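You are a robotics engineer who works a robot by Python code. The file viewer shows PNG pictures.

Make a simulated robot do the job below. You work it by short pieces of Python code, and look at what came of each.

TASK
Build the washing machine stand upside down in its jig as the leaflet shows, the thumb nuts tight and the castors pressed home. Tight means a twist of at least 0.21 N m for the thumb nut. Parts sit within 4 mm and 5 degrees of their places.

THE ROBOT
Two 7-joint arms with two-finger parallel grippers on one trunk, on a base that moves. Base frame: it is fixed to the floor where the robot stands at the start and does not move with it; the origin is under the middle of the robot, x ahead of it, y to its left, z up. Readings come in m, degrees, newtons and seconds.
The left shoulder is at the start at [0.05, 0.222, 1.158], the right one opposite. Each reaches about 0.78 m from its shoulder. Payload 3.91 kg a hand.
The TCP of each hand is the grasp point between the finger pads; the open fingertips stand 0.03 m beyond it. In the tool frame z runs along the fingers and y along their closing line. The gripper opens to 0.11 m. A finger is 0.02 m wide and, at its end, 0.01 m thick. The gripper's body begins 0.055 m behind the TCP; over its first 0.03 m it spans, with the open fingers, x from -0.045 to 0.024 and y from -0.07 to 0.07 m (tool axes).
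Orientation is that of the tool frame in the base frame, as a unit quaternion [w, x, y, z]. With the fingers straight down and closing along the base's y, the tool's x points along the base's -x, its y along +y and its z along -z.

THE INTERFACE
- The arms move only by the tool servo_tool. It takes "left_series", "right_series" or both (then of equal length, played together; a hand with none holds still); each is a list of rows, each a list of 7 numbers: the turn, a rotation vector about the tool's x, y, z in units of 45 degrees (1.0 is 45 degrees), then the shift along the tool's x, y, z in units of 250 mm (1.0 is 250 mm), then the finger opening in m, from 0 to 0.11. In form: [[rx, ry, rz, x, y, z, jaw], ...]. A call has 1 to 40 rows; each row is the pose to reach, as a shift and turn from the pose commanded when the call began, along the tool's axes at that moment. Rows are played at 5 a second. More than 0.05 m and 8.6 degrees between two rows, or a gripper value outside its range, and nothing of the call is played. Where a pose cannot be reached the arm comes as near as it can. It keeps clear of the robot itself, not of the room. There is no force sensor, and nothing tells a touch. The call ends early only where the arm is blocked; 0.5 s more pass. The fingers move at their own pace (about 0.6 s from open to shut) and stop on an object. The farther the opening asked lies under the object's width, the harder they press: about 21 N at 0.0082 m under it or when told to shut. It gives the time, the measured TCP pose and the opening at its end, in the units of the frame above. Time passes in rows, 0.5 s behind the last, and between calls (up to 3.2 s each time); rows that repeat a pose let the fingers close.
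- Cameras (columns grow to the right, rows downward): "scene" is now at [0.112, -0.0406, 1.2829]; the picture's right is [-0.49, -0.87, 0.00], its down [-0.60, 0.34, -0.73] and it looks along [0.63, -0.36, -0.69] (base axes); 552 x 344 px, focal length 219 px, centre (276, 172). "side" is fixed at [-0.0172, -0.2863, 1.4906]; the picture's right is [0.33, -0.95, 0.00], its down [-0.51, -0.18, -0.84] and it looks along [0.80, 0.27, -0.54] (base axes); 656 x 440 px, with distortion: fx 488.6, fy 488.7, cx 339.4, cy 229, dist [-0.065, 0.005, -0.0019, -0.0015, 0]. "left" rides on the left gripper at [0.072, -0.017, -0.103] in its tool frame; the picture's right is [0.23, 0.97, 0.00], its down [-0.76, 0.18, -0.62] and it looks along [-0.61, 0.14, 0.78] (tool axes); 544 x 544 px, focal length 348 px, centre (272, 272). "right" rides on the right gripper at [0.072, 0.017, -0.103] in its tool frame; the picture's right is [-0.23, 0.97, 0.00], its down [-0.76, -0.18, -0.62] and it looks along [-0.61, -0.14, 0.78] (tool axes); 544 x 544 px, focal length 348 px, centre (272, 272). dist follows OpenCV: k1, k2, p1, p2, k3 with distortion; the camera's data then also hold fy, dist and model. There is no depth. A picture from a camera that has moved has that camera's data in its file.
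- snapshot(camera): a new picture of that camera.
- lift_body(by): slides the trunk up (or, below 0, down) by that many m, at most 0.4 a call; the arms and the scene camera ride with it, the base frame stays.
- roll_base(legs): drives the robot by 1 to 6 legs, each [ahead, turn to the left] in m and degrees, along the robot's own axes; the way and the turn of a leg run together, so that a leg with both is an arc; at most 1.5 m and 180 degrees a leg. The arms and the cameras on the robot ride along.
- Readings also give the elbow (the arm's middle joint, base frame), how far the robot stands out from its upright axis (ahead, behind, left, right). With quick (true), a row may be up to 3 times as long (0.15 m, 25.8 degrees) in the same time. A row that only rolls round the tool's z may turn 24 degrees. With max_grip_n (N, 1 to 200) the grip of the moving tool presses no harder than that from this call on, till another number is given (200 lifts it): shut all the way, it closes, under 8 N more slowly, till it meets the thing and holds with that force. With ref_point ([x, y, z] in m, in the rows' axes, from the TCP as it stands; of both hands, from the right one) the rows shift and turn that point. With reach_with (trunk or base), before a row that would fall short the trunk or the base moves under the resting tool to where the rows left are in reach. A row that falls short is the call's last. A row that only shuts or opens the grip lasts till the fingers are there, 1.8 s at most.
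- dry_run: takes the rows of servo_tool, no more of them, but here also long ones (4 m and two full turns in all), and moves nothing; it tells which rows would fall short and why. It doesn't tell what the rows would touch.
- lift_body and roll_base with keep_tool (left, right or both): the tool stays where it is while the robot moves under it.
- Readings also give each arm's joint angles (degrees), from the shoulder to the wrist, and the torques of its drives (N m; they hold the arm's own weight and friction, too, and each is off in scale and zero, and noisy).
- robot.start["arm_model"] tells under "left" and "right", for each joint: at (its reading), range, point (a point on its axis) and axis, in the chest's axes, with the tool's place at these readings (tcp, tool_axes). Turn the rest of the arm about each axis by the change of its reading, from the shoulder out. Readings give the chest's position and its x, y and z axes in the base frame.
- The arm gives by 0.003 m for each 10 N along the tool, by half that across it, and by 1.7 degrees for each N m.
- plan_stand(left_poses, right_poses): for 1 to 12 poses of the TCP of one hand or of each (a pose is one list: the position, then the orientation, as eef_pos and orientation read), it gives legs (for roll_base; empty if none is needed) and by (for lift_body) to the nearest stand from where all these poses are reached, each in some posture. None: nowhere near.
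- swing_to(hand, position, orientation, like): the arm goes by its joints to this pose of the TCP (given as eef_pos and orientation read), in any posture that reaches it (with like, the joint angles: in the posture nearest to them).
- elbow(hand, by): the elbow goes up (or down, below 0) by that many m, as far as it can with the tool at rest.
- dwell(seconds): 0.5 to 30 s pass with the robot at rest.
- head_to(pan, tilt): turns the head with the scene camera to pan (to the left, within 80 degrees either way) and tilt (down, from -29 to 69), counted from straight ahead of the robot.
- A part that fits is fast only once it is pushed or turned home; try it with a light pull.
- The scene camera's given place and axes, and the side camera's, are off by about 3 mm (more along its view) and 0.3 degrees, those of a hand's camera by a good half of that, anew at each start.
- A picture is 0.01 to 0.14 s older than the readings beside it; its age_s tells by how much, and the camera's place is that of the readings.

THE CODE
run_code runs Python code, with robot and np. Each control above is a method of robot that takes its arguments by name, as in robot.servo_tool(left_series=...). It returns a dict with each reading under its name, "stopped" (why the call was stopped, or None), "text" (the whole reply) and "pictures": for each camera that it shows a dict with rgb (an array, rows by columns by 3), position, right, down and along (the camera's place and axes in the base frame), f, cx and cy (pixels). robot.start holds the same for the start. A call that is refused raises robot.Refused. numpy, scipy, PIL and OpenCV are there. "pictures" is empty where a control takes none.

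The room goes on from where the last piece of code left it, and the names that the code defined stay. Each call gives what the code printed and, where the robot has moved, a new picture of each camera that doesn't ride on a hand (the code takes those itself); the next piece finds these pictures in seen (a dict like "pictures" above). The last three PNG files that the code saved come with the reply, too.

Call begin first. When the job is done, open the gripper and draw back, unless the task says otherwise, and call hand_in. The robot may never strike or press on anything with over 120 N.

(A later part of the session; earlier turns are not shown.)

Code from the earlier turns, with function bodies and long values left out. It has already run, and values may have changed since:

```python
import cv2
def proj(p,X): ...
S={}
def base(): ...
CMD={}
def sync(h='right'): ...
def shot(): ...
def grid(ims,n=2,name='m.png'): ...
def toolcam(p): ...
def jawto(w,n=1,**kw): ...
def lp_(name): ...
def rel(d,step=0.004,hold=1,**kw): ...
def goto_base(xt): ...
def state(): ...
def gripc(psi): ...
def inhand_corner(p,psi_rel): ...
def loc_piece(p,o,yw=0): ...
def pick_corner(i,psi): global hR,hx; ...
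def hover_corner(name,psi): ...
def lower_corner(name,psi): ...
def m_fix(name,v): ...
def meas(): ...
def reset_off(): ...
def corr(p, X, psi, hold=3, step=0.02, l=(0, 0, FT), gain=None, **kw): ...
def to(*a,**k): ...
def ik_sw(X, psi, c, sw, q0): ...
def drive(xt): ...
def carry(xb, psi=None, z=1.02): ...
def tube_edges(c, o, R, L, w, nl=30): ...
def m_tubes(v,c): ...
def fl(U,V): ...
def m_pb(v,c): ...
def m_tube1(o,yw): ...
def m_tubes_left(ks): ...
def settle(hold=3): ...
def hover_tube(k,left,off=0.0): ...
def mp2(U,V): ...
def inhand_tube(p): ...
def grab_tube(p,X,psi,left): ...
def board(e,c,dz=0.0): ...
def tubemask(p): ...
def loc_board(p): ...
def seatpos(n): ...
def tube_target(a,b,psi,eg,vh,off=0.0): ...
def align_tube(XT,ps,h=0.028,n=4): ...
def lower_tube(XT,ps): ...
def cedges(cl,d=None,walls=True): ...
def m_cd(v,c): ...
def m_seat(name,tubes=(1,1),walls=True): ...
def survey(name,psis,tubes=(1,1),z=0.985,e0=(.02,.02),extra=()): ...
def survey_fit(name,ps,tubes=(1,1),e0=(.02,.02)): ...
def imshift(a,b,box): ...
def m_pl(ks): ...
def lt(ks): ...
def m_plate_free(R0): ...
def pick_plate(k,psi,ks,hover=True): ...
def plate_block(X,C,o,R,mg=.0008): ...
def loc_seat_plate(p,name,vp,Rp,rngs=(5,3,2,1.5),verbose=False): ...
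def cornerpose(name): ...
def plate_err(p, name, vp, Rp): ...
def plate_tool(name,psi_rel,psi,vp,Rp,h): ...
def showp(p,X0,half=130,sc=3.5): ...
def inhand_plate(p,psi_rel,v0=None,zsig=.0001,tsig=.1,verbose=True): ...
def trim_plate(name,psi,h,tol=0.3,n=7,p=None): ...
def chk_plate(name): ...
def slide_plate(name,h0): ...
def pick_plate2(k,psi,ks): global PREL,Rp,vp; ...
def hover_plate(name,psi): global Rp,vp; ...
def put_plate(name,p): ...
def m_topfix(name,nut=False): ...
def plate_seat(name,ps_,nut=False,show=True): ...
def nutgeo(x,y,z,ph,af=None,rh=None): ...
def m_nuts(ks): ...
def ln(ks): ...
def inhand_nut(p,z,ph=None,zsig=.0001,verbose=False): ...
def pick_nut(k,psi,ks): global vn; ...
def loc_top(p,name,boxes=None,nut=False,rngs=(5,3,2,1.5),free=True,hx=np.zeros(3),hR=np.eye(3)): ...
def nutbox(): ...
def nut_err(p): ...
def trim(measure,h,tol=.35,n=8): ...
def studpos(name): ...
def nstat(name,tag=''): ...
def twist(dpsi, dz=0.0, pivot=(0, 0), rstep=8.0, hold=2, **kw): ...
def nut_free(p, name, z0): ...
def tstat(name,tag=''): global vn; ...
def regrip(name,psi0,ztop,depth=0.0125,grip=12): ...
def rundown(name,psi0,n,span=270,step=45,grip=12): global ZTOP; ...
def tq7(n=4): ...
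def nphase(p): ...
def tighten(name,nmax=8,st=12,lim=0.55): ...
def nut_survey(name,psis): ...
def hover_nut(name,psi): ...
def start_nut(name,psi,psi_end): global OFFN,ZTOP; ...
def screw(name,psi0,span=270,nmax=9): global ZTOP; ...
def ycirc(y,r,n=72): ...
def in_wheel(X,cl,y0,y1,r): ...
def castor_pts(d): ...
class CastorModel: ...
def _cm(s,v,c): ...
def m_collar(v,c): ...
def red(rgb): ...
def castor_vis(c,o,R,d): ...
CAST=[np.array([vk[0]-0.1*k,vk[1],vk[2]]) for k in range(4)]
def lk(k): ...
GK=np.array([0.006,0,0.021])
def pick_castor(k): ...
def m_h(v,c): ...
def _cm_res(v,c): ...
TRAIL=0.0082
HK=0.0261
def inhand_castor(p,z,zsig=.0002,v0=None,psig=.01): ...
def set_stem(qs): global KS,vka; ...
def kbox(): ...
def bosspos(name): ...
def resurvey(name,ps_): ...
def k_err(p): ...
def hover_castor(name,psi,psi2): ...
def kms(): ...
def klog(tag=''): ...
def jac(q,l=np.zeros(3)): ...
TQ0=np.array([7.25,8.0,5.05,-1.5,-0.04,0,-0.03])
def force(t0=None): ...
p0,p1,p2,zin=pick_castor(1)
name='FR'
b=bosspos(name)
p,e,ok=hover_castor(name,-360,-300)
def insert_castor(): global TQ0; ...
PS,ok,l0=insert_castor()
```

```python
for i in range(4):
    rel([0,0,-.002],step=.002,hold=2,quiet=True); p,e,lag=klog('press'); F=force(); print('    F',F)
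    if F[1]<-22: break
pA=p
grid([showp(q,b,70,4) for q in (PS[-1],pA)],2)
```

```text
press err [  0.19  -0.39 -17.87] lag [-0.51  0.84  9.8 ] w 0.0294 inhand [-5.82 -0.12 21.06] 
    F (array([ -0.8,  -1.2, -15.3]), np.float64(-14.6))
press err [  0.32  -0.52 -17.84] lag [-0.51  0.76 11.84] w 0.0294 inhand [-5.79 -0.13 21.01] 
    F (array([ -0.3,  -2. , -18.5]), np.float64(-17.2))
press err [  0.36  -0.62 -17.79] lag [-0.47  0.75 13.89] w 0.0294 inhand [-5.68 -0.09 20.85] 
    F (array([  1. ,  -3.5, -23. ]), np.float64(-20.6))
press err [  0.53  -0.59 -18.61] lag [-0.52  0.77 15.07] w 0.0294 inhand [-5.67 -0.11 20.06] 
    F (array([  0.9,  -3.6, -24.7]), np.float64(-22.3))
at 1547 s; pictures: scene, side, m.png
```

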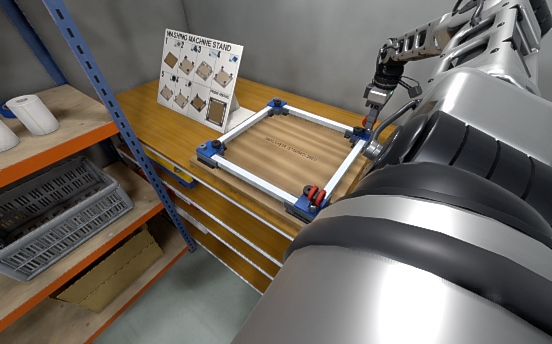

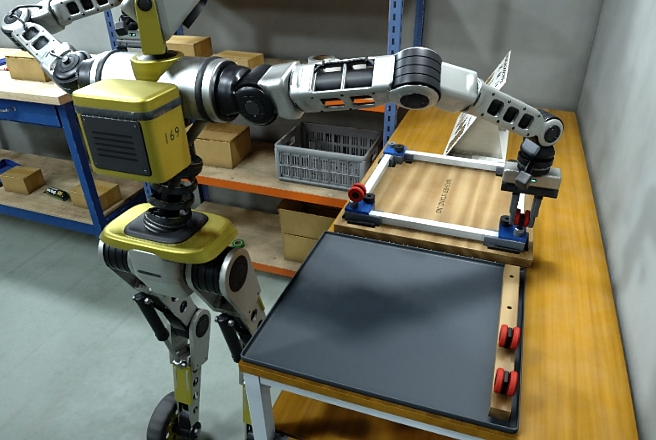

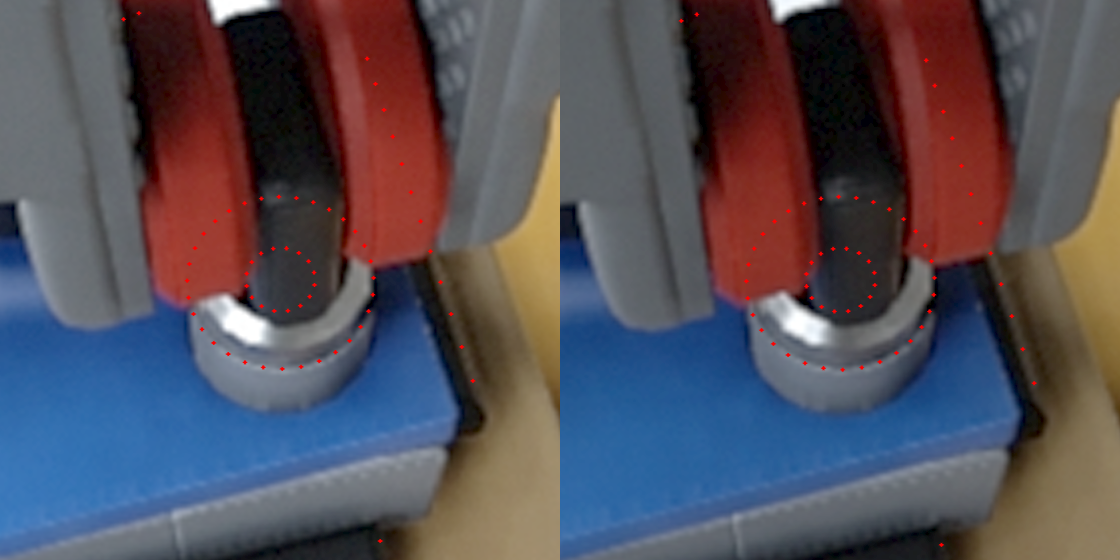

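```python
def pull_test(l0):
    p,e,lag=klog('now'); rel([0,0,(lag[2]-l0)*1e-3-.0005],step=.004,hold=2,quiet=True); pa,ea,lag=klog('neutral'); print('    F',force())
    for i in range(4):
        rel([0,0,.002],step=.002,hold=2,quiet=True); pb,eb,lag=klog('pull'); print('    F',force())
        if eb[2]-ea[2]>1.5 or lag[2]-l0<-4: break
    return pa,ea,pb,eb,lag
pa,ea,pb,eb,lag=pull_test(l0)
def rawcrop(p,sc=3):
    u=proj(toolcam(p),np.array([KS]))[0].astype(int); im=p['rgb'][u[1]-70:u[1]+110,u[0]-100:u[0]+100]; return cv2.resize(im,None,fx=sc,fy=sc,interpolation=cv2.INTER_CUBIC)
def pullpic(pa,pb):
    A,B=rawcrop(pa),rawcrop(pb); D=np.clip(np.abs(A.astype(int)-B.astype(int))*4,0,255).astype(np.uint8)
    grid([A,B,D,D*0],2)
pullpic(pa,pb)
```

```text
now err [  0.5   -0.62 -18.53] lag [-0.53  0.74 15.16] w 0.0294 inhand [-5.56 -0.08 19.93] 
neutral err [  0.56  -0.52 -18.7 ] lag [-0.4   0.55  0.3 ] w 0.0294 inhand [-5.65 -0.12 20.06] 
    F (array([ 1.1, -1. , -0.5]), np.float64(0.2))
pull err [  0.64  -0.71 -18.64] lag [-0.23  0.36 -1.64] w 0.0294 inhand [-5.72 -0.15 20.17] 
    F (array([ 1.1, -1.4,  1.6]), np.float64(2.6))
pull err [  0.46  -1.   -17.77] lag [-0.25  0.21 -2.77] w 0.0294 inhand [-5.68 -0.13 20.1 ] 
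    F (array([-0.6,  1.4,  5.4]), np.float64(4.4))
pull err [  1.41  -1.26 -15.76] lag [-0.09 -0.02 -2.76] w 0.0294 inhand [-5.76 -0.13 20.19] 
    F (array([-0.2, -1.1,  6.4]), np.float64(7.1))
at 1551 s; pictures: scene, side, m.png
```

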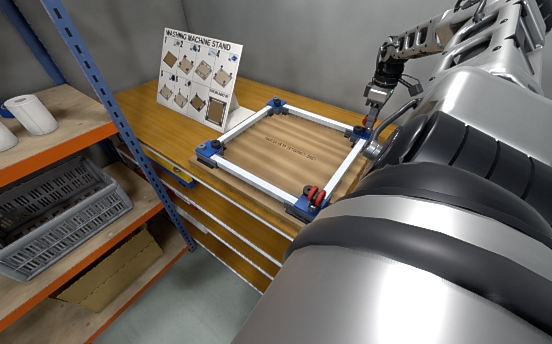

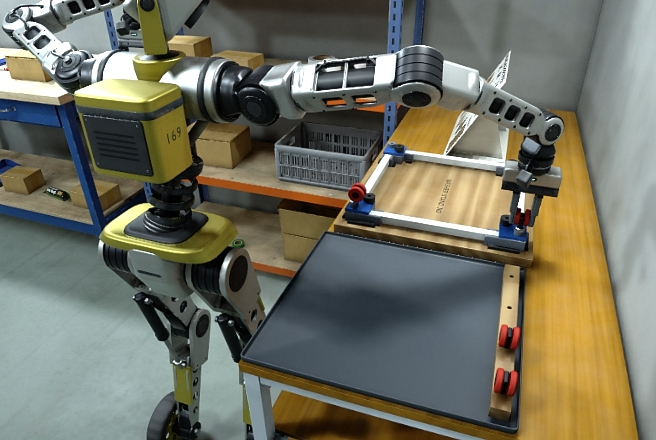

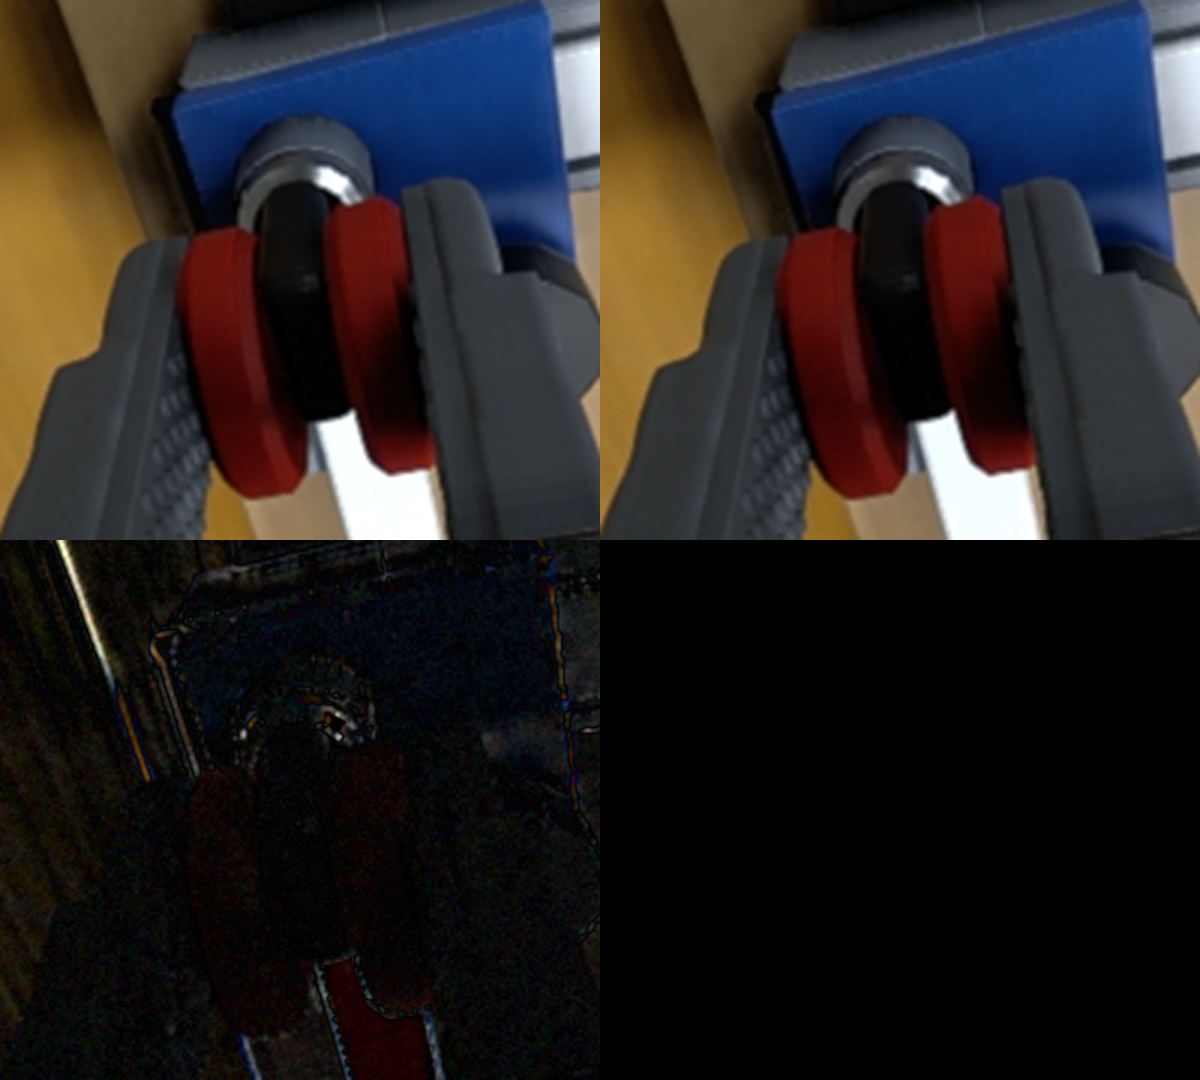

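```python
def setdown(l0,ea):
    for i in range(5):
        rel([0,0,-.003],step=.002,hold=2,quiet=True); p,e,lag=klog('down')
        if lag[2]-l0>3: break
    rel([0,0,(lag[2]-l0)*1e-3-.0005],step=.003,hold=2,quiet=True); p,e,lag=klog('neutral'); print('   vs before pull',(e-ea).round(2))
    jawto(0.042,2); rel([0,0,.05],step=.015,hold=2); return shot()
p2=setdown(l0,ea); sync()
KP={'FR':p2}
carry(0.425,-270,z=1.05); print(base())
to([0.625,-0.30,1.05],-180,hold=0)
p0,p1,p2,zin=pick_castor(2); set_stem([p1,p2])
grid([cv2.resize(KP['FR']['rgb'],(660,660)),cv2.resize(p2['rgb'],(660,660))],2)
```

```text
down err [  0.43  -1.05 -17.86] lag [-0.28  0.12 -1.86] w 0.0294 inhand [-5.64 -0.13 20.04] 
down err [  0.45  -1.06 -18.16] lag [-0.37  0.1   0.84] w 0.0294 inhand [-5.6  -0.13 20.05] 
down err [  0.39  -1.07 -18.04] lag [-0.41  0.1   3.96] w 0.0294 inhand [-5.66 -0.13 20.07] 
neutral err [  0.44  -0.81 -18.23] lag [-0.39  0.36  0.28] w 0.0294 inhand [-5.72 -0.15 20.15] 
   vs before pull [-0.11 -0.29  0.47]
base [ 0.4217  0.3689 -0.4   ]
[ 0.4217  0.3689 -0.4   ]
  err [ 1.3  3.9 -2. ] [ 0.11 -0.11 -0.23]
q [34.1, 99.0, -63.9, 53.8, -65.6, 71.6, -47.6] elbow [ 0.46 -0.15  1.23]
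(array([ 0.2 ,  0.98, -1.22]), array([ 0.1 , -0.03, -0.13])) (np.int64(125), np.float64(0.259919408848994))
(array([-0.08, -0.17,  0.86]), array([ 0.07, -0.04, -0.09]))
at grip (array([ 0.5 , -0.93,  1.02]), array([ 0.02, -0.  , -0.09])) (np.int64(112), np.float64(0.26755384754359873))
width 0.0292
  lift lag -0.4 0.0292
  lift lag 1.0 0.0292
  lift lag -0.4 0.0292
collar centre in tool [ 1.58 -0.16 47.97]
at 1578 s; pictures: scene, side, m.png
```

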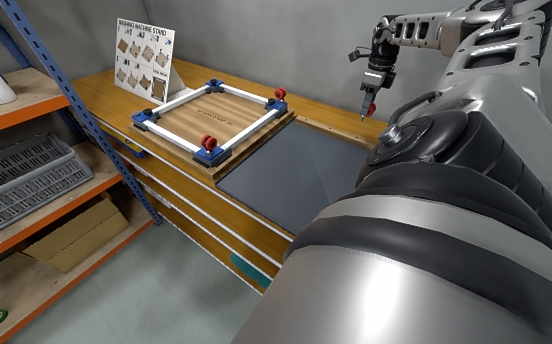

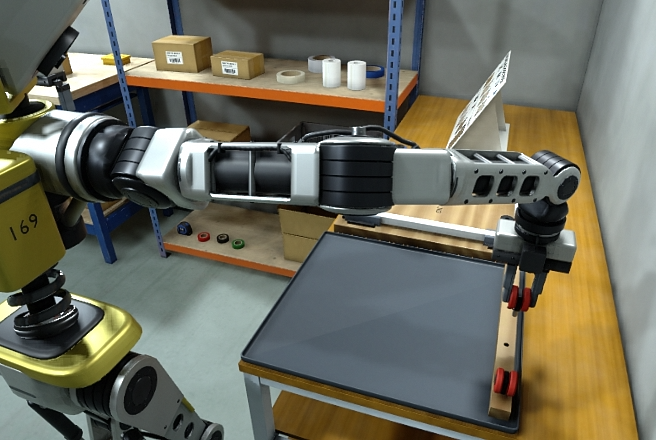

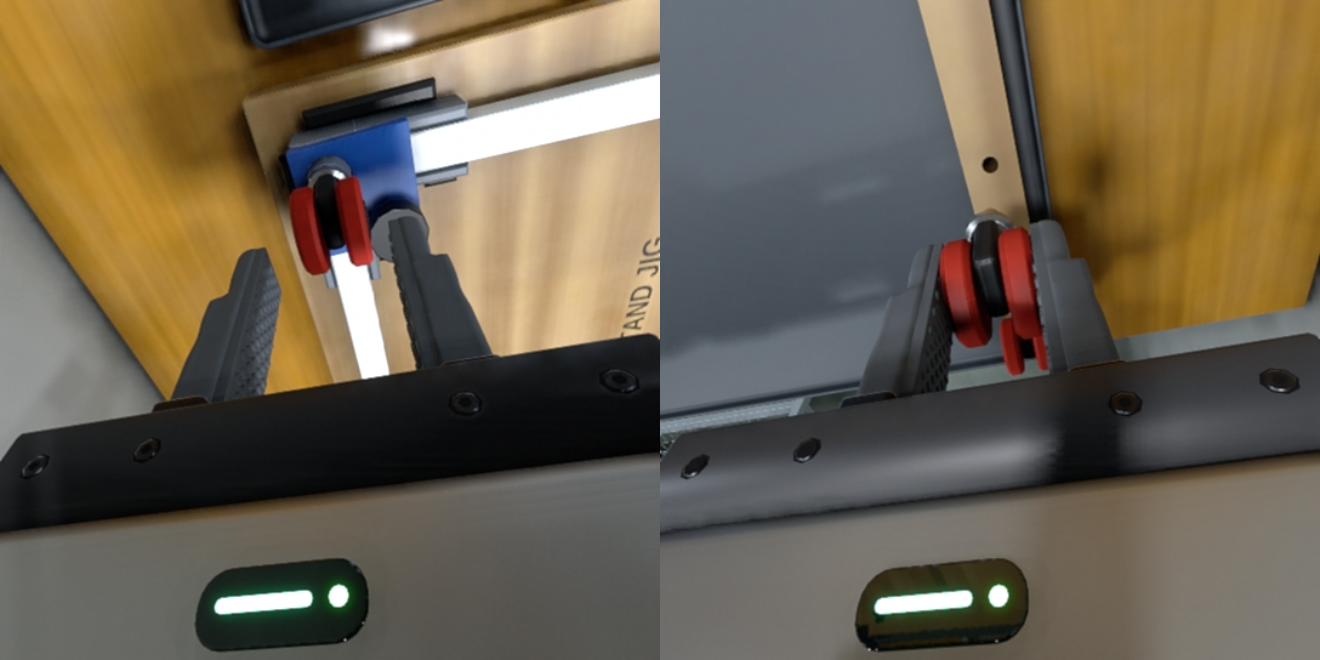

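```python
name='FL'
carry(1.03,-270,z=1.05); print(base(), CMD['right'][0])
to([1.24,-0.345,1.05],-270,hold=0)
b=bosspos(name); to([b[0]-.01,b[1],1.04],-270,hold=0); state()
p,e,ok=hover_castor(name,-270,-315); print(ok,e); state()
```

```text
base [1.0262 0.3747 0.4   ]
[1.0262 0.3747 0.4   ] [ 1.2653 -0.1907  1.0473]
q [61.2, 74.7, -19.8, 28.8, -131.3, 102.1, 35.2] elbow [ 1.17 -0.13  1.18]
q [50.8, 76.4, -18.9, 36.2, -121.9, 101.2, 41.2] elbow [ 1.15 -0.13  1.18]
n 224 med px 0.124 max dpose 1.8
FL corner [-0.7  -0.43  0.19] -0.28 tube lat [-0.16  0.58]
collar centre in tool [ 1.99 -0.06 48.07]
[ 0.9396  0.4247 18.0581]
   [ 0.07 -0.71  5.91] 69 0.19
   [-0.24  0.49  5.82] 70 0.17
   [-0.07 -0.81  6.  ] 64 0.2
   [-0.25 -0.37  6.33] 65 0.16
True [-0.2523 -0.3678  6.3308]
q [53.9, 72.7, -21.5, 26.3, -124.7, 94.8, 36.1] elbow [ 1.17 -0.13  1.17]
at 1603 s; pictures: scene, side, m.png
```

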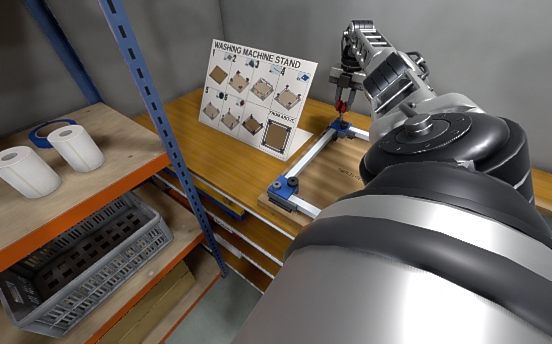

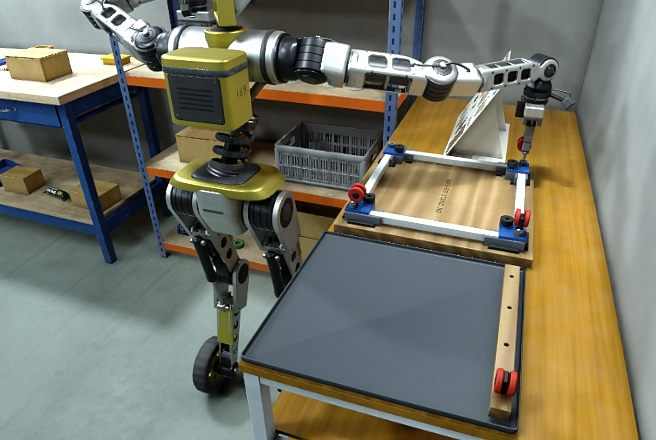

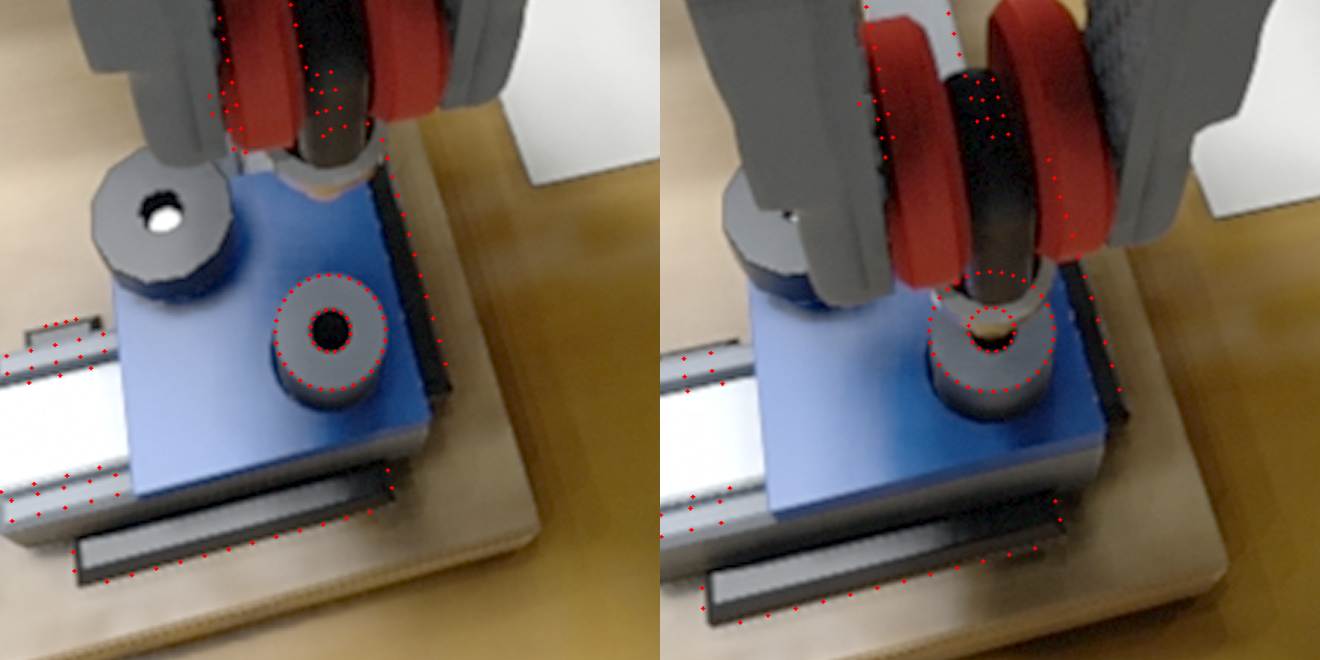

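```python
PS,ok,l0=insert_castor(); print(ok)
def press_more(l0):
    p,e0,lag=klog('now')
    for i in range(5):
        rel([0,0,-.002],step=.002,hold=2,quiet=True); p,e,lag=klog('press'); F=force(); print('    F',F)
        if F[1]<-19 or e[2]<-18.2 or lag[2]-l0>14: break
    return p
if ok: pA=press_more(l0)
grid([showp(q,b,70,4) for q in (PS[2],pA)],2)
```

```text
start err [-0.28 -0.34  6.27] lag [ 0.57 -0.34  2.06] w 0.0292 inhand [-5.54 -0.08 21.06] 
0 err [-0.18 -0.43  2.62] lag [ 0.38 -0.3   1.4 ] w 0.0292 inhand [-5.39 -0.07 20.82] 
1 err [ 0.05  0.21 -0.4 ] lag [0.53 0.36 1.38] w 0.0292 inhand [-5.26 -0.02 20.62] 
2 err [ 0.56 -0.19 -3.14] lag [1.08 0.03 1.64] w 0.0292 inhand [-5.26 -0.01 20.62] 
3 err [-0.23 -0.11 -6.31] lag [ 0.53 -0.28  1.48] w 0.0292 inhand [-5.32 -0.03 20.68] 
4 err [-0.31 -0.14 -8.66] lag [ 0.36 -0.22  2.12] w 0.0292 inhand [-5.21 -0.01 20.53] 
5 err [ -0.21  -0.08 -12.52] lag [ 0.41 -0.03  1.26] w 0.0292 inhand [-5.13  0.01 20.37] 
6 err [ -0.21  -0.31 -14.25] lag [ 0.41 -0.29  1.53] w 0.0292 inhand [-5.17 -0.   20.4 ] 
7 err [ -0.06  -0.32 -16.55] lag [ 0.74 -0.33  1.23] w 0.0292 inhand [-5.16  0.02 20.35] 
8 err [ -0.01   0.14 -17.41] lag [0.58 0.35 2.36] w 0.0292 inhand [-5.08  0.04 20.25] 
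press err [  0.26  -0.16 -17.28] lag [ 0.82 -0.1   4.5 ] w 0.0292 inhand [-5.09  0.03 20.28] 
    F (array([-1.4,  2.8, -4.9]), np.float64(-6.6))
press err [  0.28  -0.17 -17.24] lag [ 0.83 -0.1   6.54] w 0.0292 inhand [-5.17  0.01 20.43] 
    F (array([-1.1,  2.8, -8.4]), np.float64(-10.0))
press err [  0.23  -0.09 -17.4 ] lag [0.71 0.01 8.38] w 0.0292 inhand [-5.05  0.01 20.21] 
    F (array([ -2.1,   2.3, -12.1]), np.float64(-13.4))
press err [  0.35  -0.09 -17.55] lag [ 0.86  0.07 10.23] w 0.0292 inhand [-5.06  0.01 20.2 ] 
    F (array([ -1.4,   3.3, -15.6]), np.float64(-17.5))
press err [  0.43  -0.28 -17.75] lag [ 0.76  0.07 12.02] w 0.0292 inhand [-5.29 -0.05 20.4 ] 
    F (array([ -2.9,   5. , -20.2]), np.float64(-23.0))
True
now err [  0.48  -0.33 -17.63] lag [ 0.81  0.03 12.14] w 0.0292 inhand [-5.27 -0.02 20.35] 
press err [  0.47  -0.29 -17.62] lag [ 0.71  0.03 14.15] w 0.0292 inhand [-5.23  0.01 20.21] 
    F (array([ -1.1,   0.5, -22.7]), np.float64(-23.0))
at 1616 s; pictures: scene, side, m.png
```

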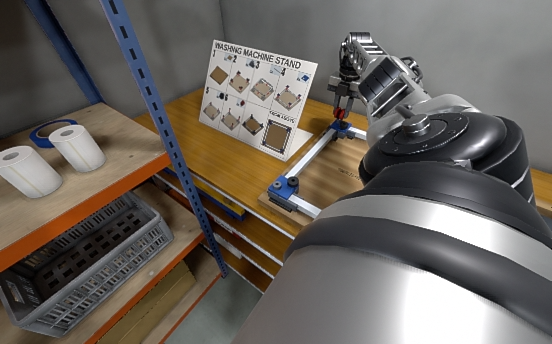

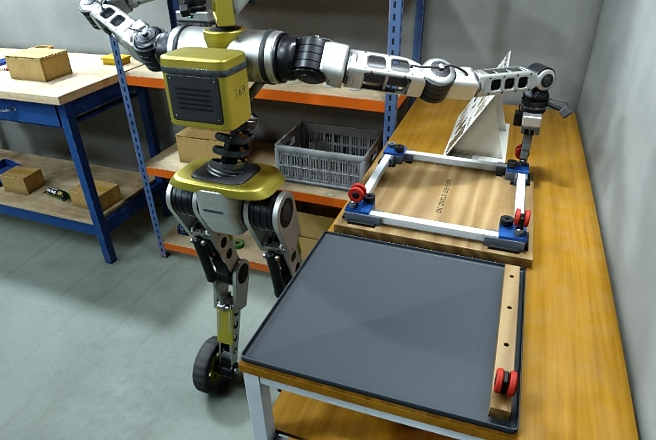

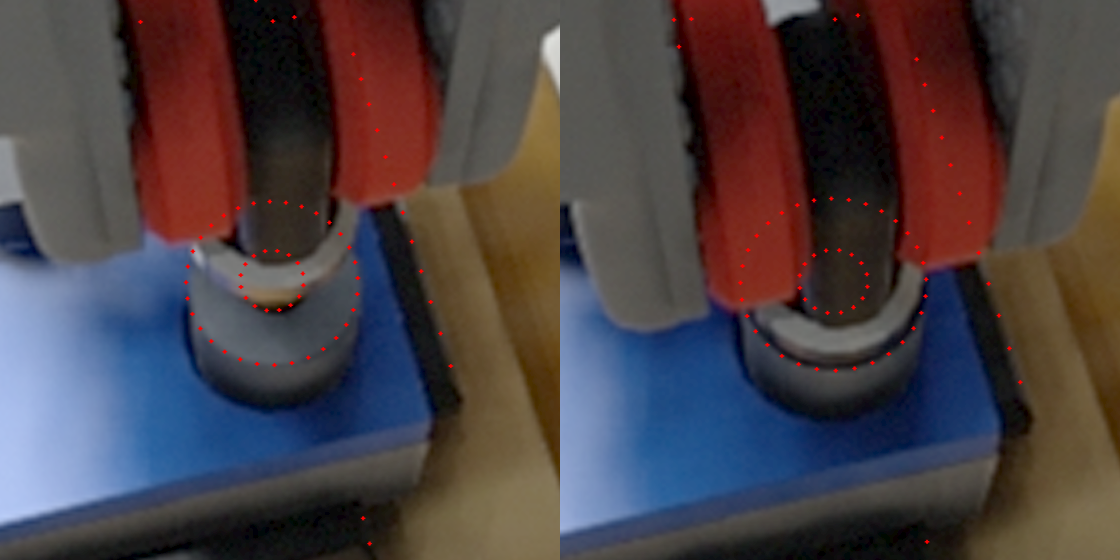

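```python
l0=1.5
pa,ea,pb,eb,lag=pull_test(l0)
pullpic(pa,pb)
```

```text
now err [  0.46  -0.29 -17.64] lag [ 0.71  0.03 14.13] w 0.0292 inhand [-5.23 -0.01 20.26] 
neutral err [  0.37  -0.34 -17.31] lag [ 0.82 -0.22  2.34] w 0.0292 inhand [-5.25  0.01 20.33] 
    F (array([ 1.9, -1.2, -0.2]), np.float64(0.5))
pull err [  0.35  -0.42 -17.04] lag [ 0.89 -0.44  0.62] w 0.0292 inhand [-5.24  0.02 20.31] 
    F (array([ 1.5, -2.1,  3.3]), np.float64(4.5))
pull err [  0.27  -0.35 -17.16] lag [ 0.82 -0.4  -1.51] w 0.0292 inhand [-5.12  0.01 20.19] 
    F (array([ 1.5, -3.4,  6.5]), np.float64(8.5))
pull err [  0.09  -0.38 -10.5 ] lag [ 0.67 -0.43  3.16] w 0.0292 inhand [-5.06  0.   20.23] 
    F (array([-0.4, -0.4, -0.1]), np.float64(0.1))
at 1620 s; pictures: scene, side, m.png
```

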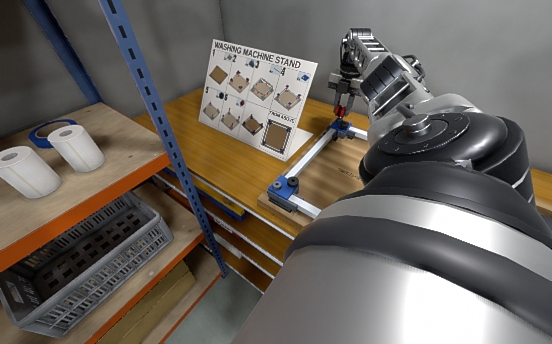

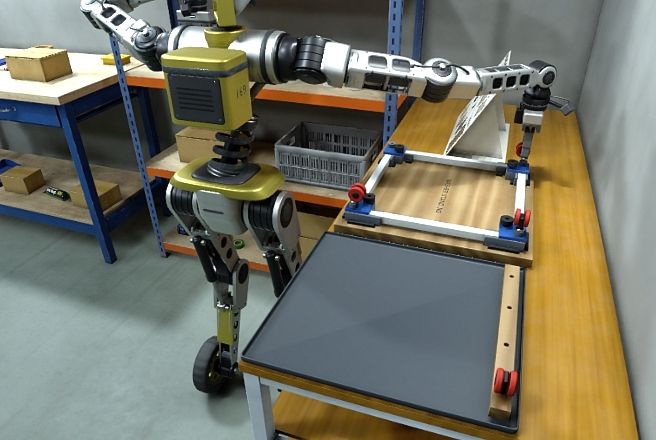

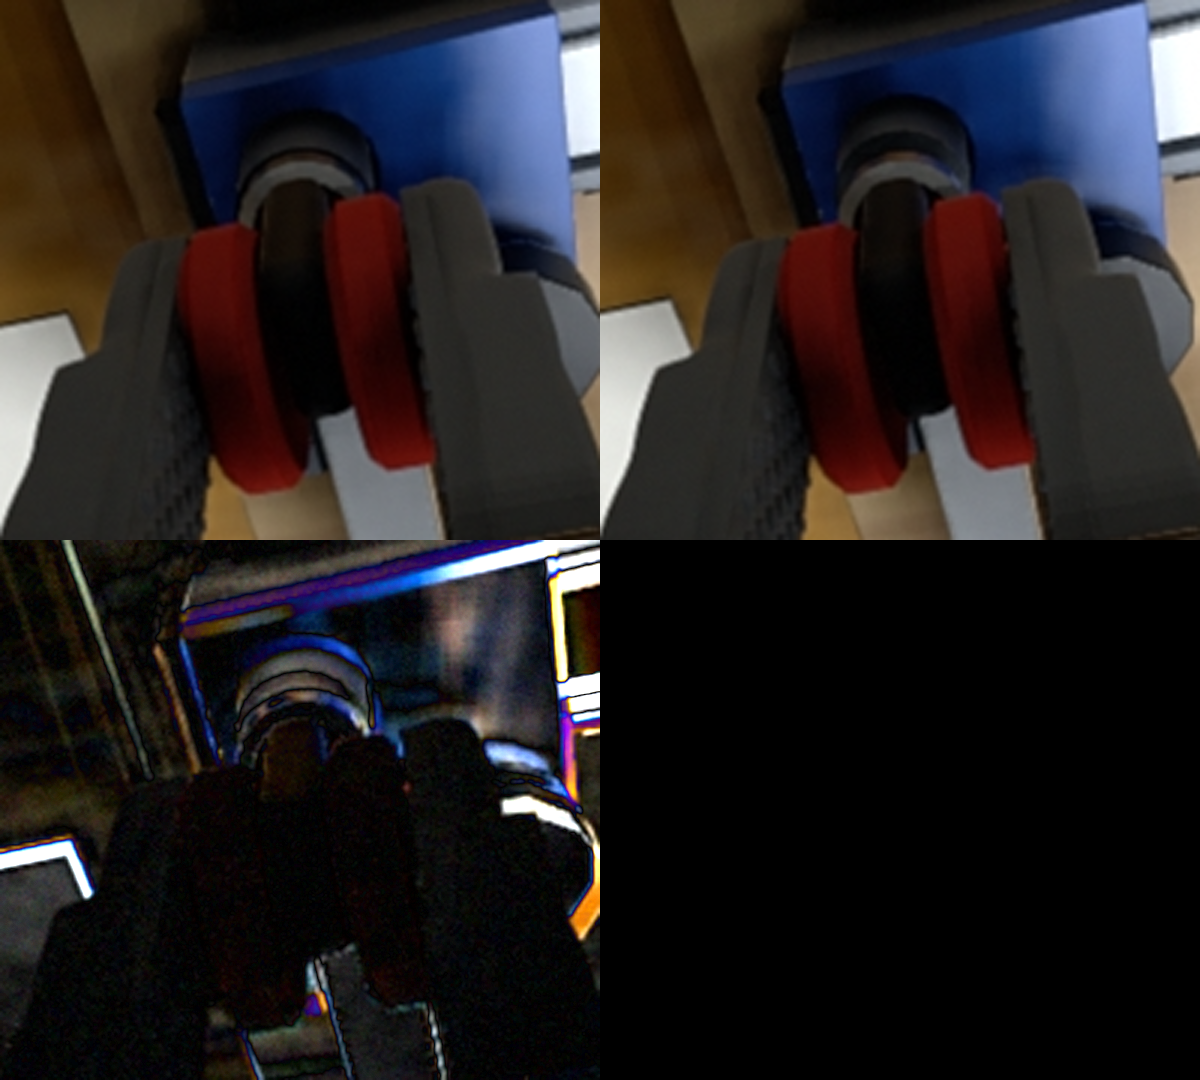

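```python
def zlag(): 
    p,e=kms(); return p,e,(p['tool'][0]-CMD['right'][0])[2]*1000
def go(d,tag):
    rel([0,0,d*1e-3],step=.002,hold=2,quiet=True); p,e,lag=zlag(); print(f'{tag:8s} z {e[2]:.2f} lag {lag:.2f} xy {e[:2].round(2)} F {force()[1]}'); return p,e,lag
for d in (-3,-2,-2): p,e,lag=go(d,'down')
cz=lambda: (CMD['right'][0][2]*1000)
print(cz())
```

```text
down     z -14.29 lag 2.36 xy [-0.07 -0.41] F -1.0
down     z -16.99 lag 1.66 xy [ 0.19 -0.37] F -0.2
down     z -17.09 lag 3.57 xy [ 0.42 -0.34] F -2.9
963.2004516648268
at 1623 s; pictures: scene, side
```

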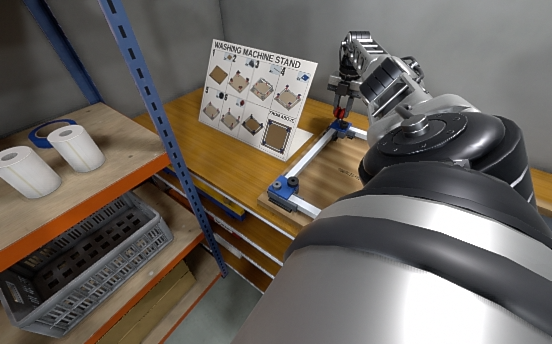

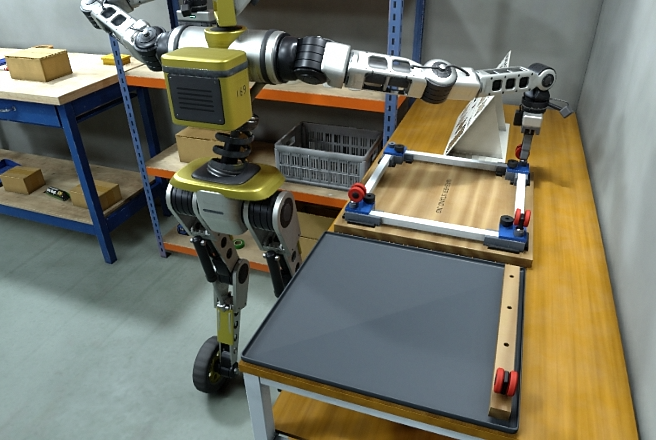

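```python
ZN=965.1
def goz(z,tag): return go(z-cz(),tag)
goz(ZN+2,'pull')
for d in (4.5,8):
    goz(ZN-d,'press'); goz(ZN,'neutral'); p,e,lag=goz(ZN+2,'pull')
    if lag<0.4: print('holds after',d); break
```

```text
pull     z -17.06 lag -0.30 xy [ 0.48 -0.31] F 4.7
press    z -17.25 lag 6.01 xy [ 0.37 -0.27] F -7.0
neutral  z -17.15 lag 1.61 xy [ 0.43 -0.33] F 3.0
pull     z -16.89 lag -0.13 xy [ 0.32 -0.39] F 7.5
holds after 4.5
at 1627 s; pictures: scene, side
```

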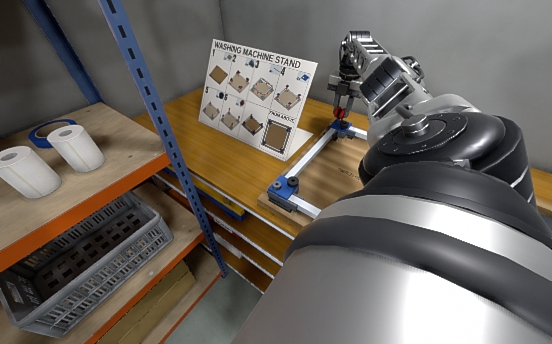

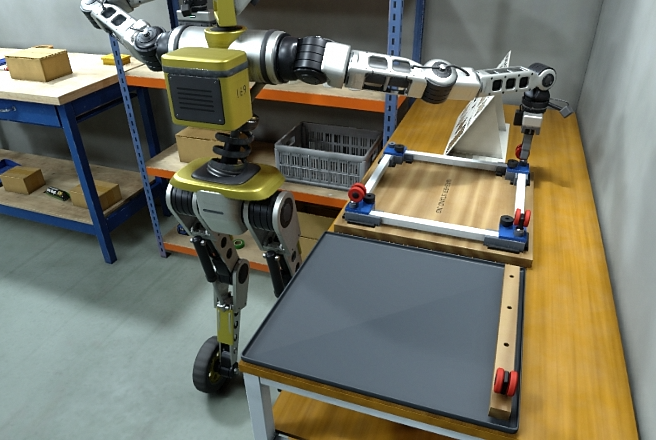

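```python
goz(ZN-6,'press'); goz(ZN-11,'press'); goz(ZN,'neutral'); p,e,lag=goz(ZN+1.6,'pull'); assert lag<0.7 and e[2]<-16.6
goz(ZN-4,'press'); pA,e,lag=goz(ZN-.7,'neutral')
jawto(0.042,2); rel([0,0,.05],step=.015,hold=2); KP['FL']=shot(); sync()
grid([showp(pA,b,70,4)[:,:],cv2.resize(KP['FL']['rgb'],(560,560))],2); print(CMD['right'][0])
```

```text
press    z -17.25 lag 7.50 xy [ 0.39 -0.28] F -7.0
press    z -17.53 lag 12.21 xy [ 0.43 -0.4 ] F -19.2
neutral  z -17.13 lag 1.62 xy [ 0.46 -0.47] F 2.5
pull     z -17.18 lag -0.03 xy [ 0.51 -0.44] F 5.9
press    z -17.28 lag 5.47 xy [ 0.44 -0.28] F -6.2
neutral  z -17.38 lag 2.07 xy [ 0.42 -0.3 ] F -0.2
[ 1.3264 -0.3672  1.0176]
at 1636 s; pictures: scene, side, m.png
```

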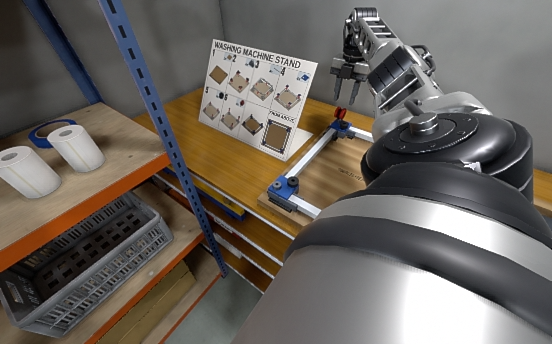

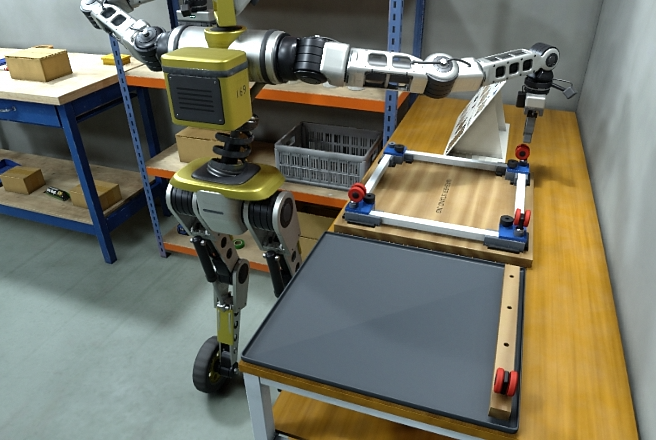

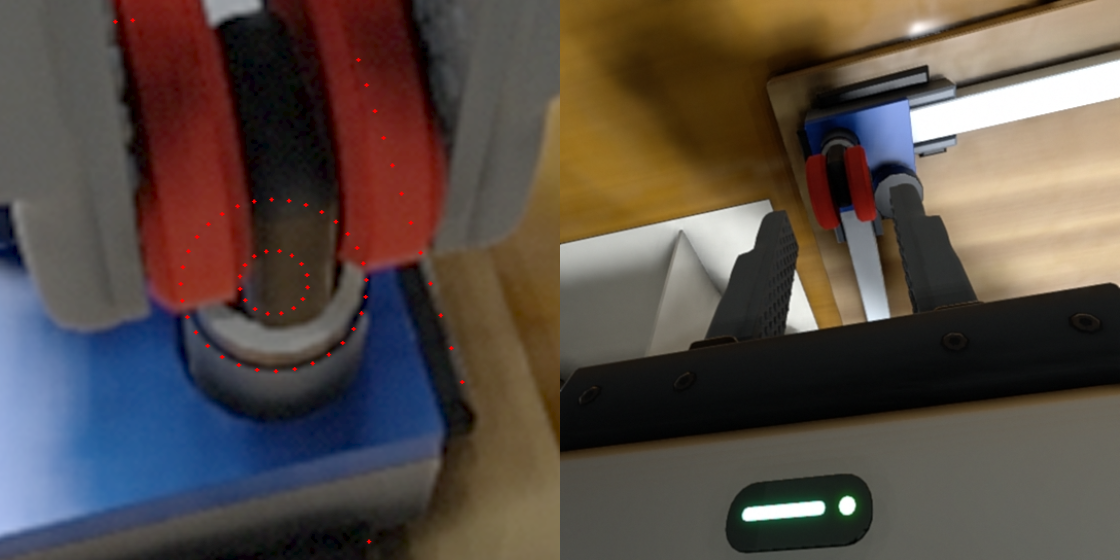

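```python
rel([0,0,.03],step=.03,hold=0)
to([1.24,-0.345,1.05],-270,hold=0)
carry(0.325,-225,z=1.05); print(base())
to([0.53,-0.30,1.05],-180,hold=0)
p0,p1,p2,zin=pick_castor(3); set_stem([p1,p2])
grid([cv2.resize(p1['rgb'],(660,660)),cv2.resize(p2['rgb'],(660,660))],2)
```

```text
base [0.3369 0.3739 0.1   ]
[0.3369 0.3739 0.1   ]
q [41.5, 100.3, -72.8, 53.6, -63.9, 70.9, -49.6] elbow [ 0.37 -0.15  1.24]
(array([ 1.7 , -0.13,  0.75]), array([ 0.31, -0.2 ,  0.01])) (np.int64(127), np.float64(0.17839527530228239))
(array([-0.59, -0.5 , -0.3 ]), array([ 0.26, -0.16, -0.01]))
at grip (array([-0.61,  0.39,  0.11]), array([ 0.28, -0.21, -0.09])) (np.int64(119), np.float64(0.21297656261069747))
width 0.0289
  lift lag -2.6 0.0289
  lift lag -1.1 0.0289
  lift lag -2.1 0.0289
collar centre in tool [ 2.42 -0.05 47.2 ]
at 1658 s; pictures: scene, side, m.png
```

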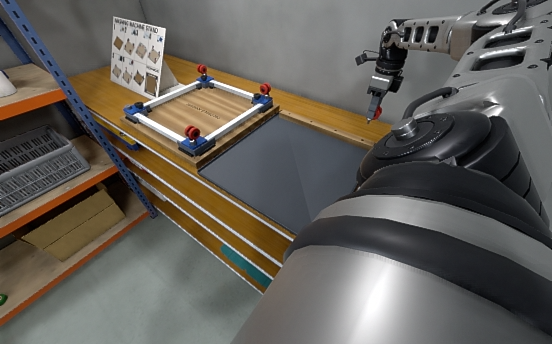

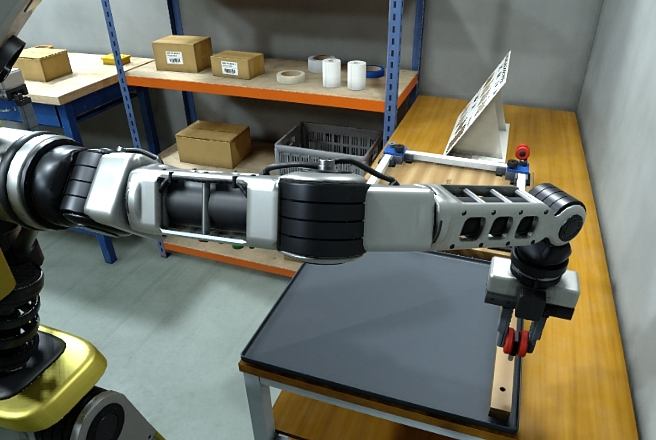

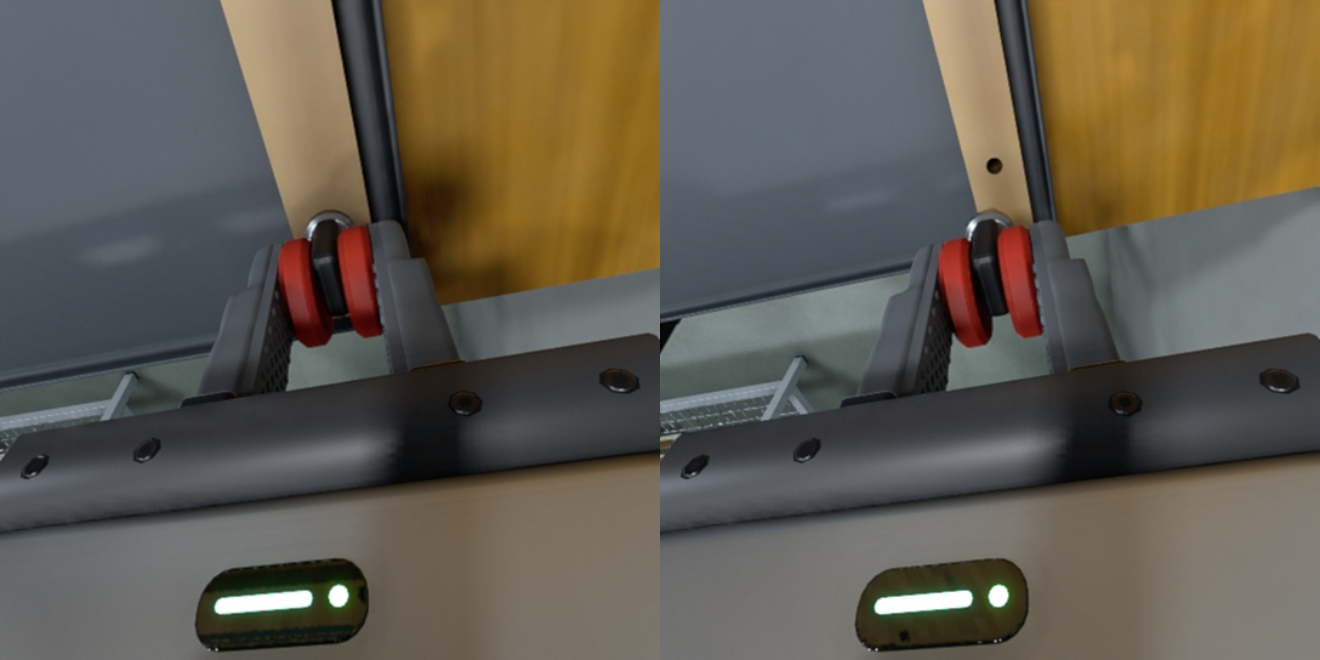

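```python
name='NL'
rel([0,0,1.05-CMD['right'][0][2]],step=.03,hold=0)
to([0.60,-0.20,1.05],-135,hold=0); goto_base(0.95); print(base(), CMD['right'][0])
to([1.24,-0.02,1.05],-135,hold=0)
b=bosspos(name); to([b[0]-.01,b[1],1.04],-135,hold=0); state()
p,e,ok=hover_castor(name,-180,-125); print(ok,e); state()
```

```text
base [0.9474 0.3733 1.3   ]
[0.9474 0.3733 1.3   ] [ 1.2253 -0.1941  1.0503]
q [48.6, 78.1, -39.3, 115.5, -93.0, 102.0, -10.6] elbow [ 1.08 -0.14  1.17]
q [45.4, 79.4, -39.0, 116.8, -93.8, 99.5, 34.8] elbow [ 1.07 -0.13  1.17]
n 227 med px 0.132 max dpose 1.4
NL corner [-0.41 -0.19  0.06] -0.1 tube lat [ 0.25 -0.11]
collar centre in tool [ 2.66 -0.07 47.22]
[-3.0136  1.0115 17.0984]
   [0.34 0.17 5.45] 67 0.15
True [0.344  0.1744 5.4545]
q [42.0, 76.6, -41.7, 113.8, -98.9, 94.9, 33.4] elbow [ 1.08 -0.13  1.16]
at 1676 s; pictures: scene, side, m.png
```

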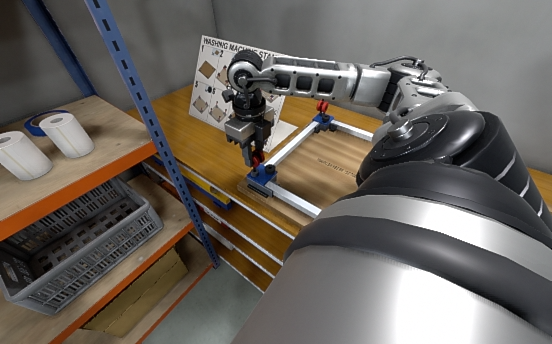

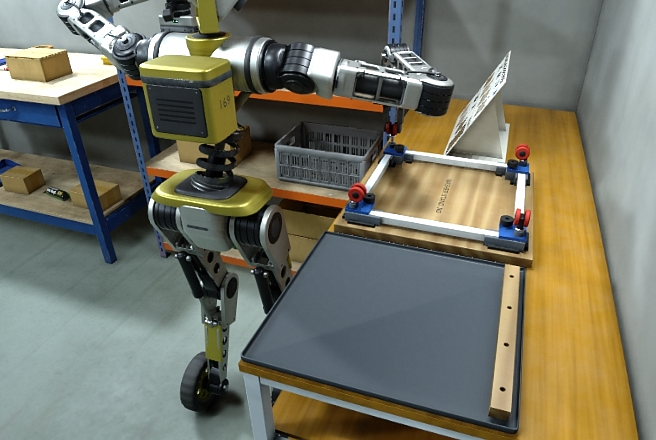

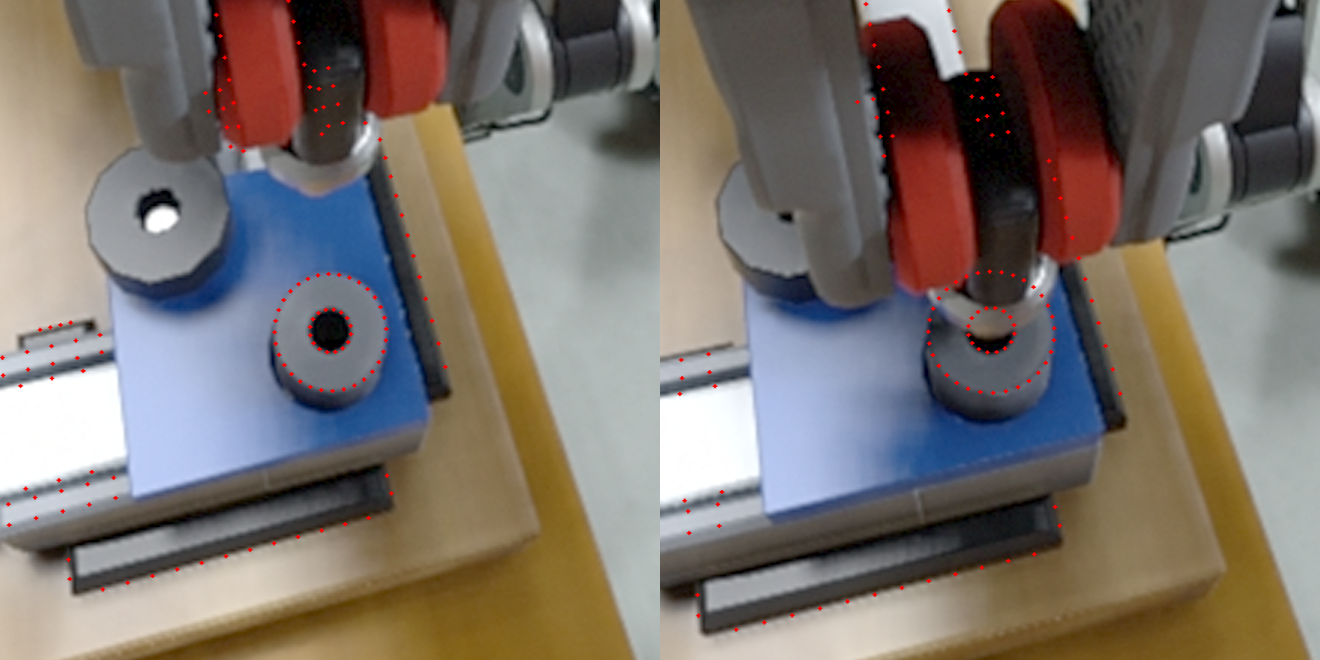

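```python
PS,ok,l0=insert_castor(); print(ok,l0)
grid([showp(q,b,70,4) for q in (PS[2],PS[-1])],2)
```

```text
start err [0.37 0.17 5.53] lag [-3.05  1.51  0.61] w 0.0289 inhand [-5.   -0.24 20.52] 
0 err [0.44 0.26 2.72] lag [-2.88  1.62  0.81] w 0.0289 inhand [-5.03 -0.24 20.74] 
1 err [ 1.16  0.94 -0.22] lag [-2.26  2.23  0.87] w 0.0289 inhand [-5.22 -0.3  20.99] 
2 err [ 0.9   0.19 -2.56] lag [-2.24  1.63  1.54] w 0.0289 inhand [-4.93 -0.22 20.6 ] 
3 err [ 0.78  0.17 -6.54] lag [-2.38  1.57  0.55] w 0.0289 inhand [-5.13 -0.28 20.89] 
4 err [ 0.63  0.19 -9.31] lag [-2.66  1.39  0.78] w 0.0289 inhand [-5.15 -0.26 20.88] 
5 err [  0.77   0.01 -10.53] lag [-2.19  0.96  2.57] w 0.0289 inhand [-5.1  -0.27 20.8 ] 
6 err [  0.62  -0.1  -15.38] lag [-2.47  0.9   0.72] w 0.0289 inhand [-4.96 -0.22 20.53] 
7 err [  0.23   0.04 -17.44] lag [-2.76  0.81  0.65] w 0.0289 inhand [-4.77 -0.18 20.23] 
press err [  0.25  -0.05 -17.41] lag [-2.83  0.71  2.68] w 0.0289 inhand [-4.76 -0.22 20.17] 
    F (array([ 3. , -0. , -4.1]), np.float64(-1.8))
press err [  0.3   -0.11 -17.39] lag [-2.78  0.72  4.71] w 0.0289 inhand [-4.99 -0.26 20.52] 
    F (array([ 3.2, -0.4, -7.7]), np.float64(-5.2))
press err [  0.38  -0.2  -17.24] lag [-2.73  0.7   6.85] w 0.0289 inhand [-5.03 -0.27 20.59] 
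    F (array([ 2.5,  1.1, -9.8]), np.float64(-8.2))
press err [  0.43  -0.29 -17.17] lag [-2.69  0.66  8.92] w 0.0289 inhand [-4.77 -0.25 20.14] 
    F (array([  3.2,   1.1, -13.8]), np.float64(-11.6))
True 0.6116010420319506
at 1687 s; pictures: scene, side, m.png
```

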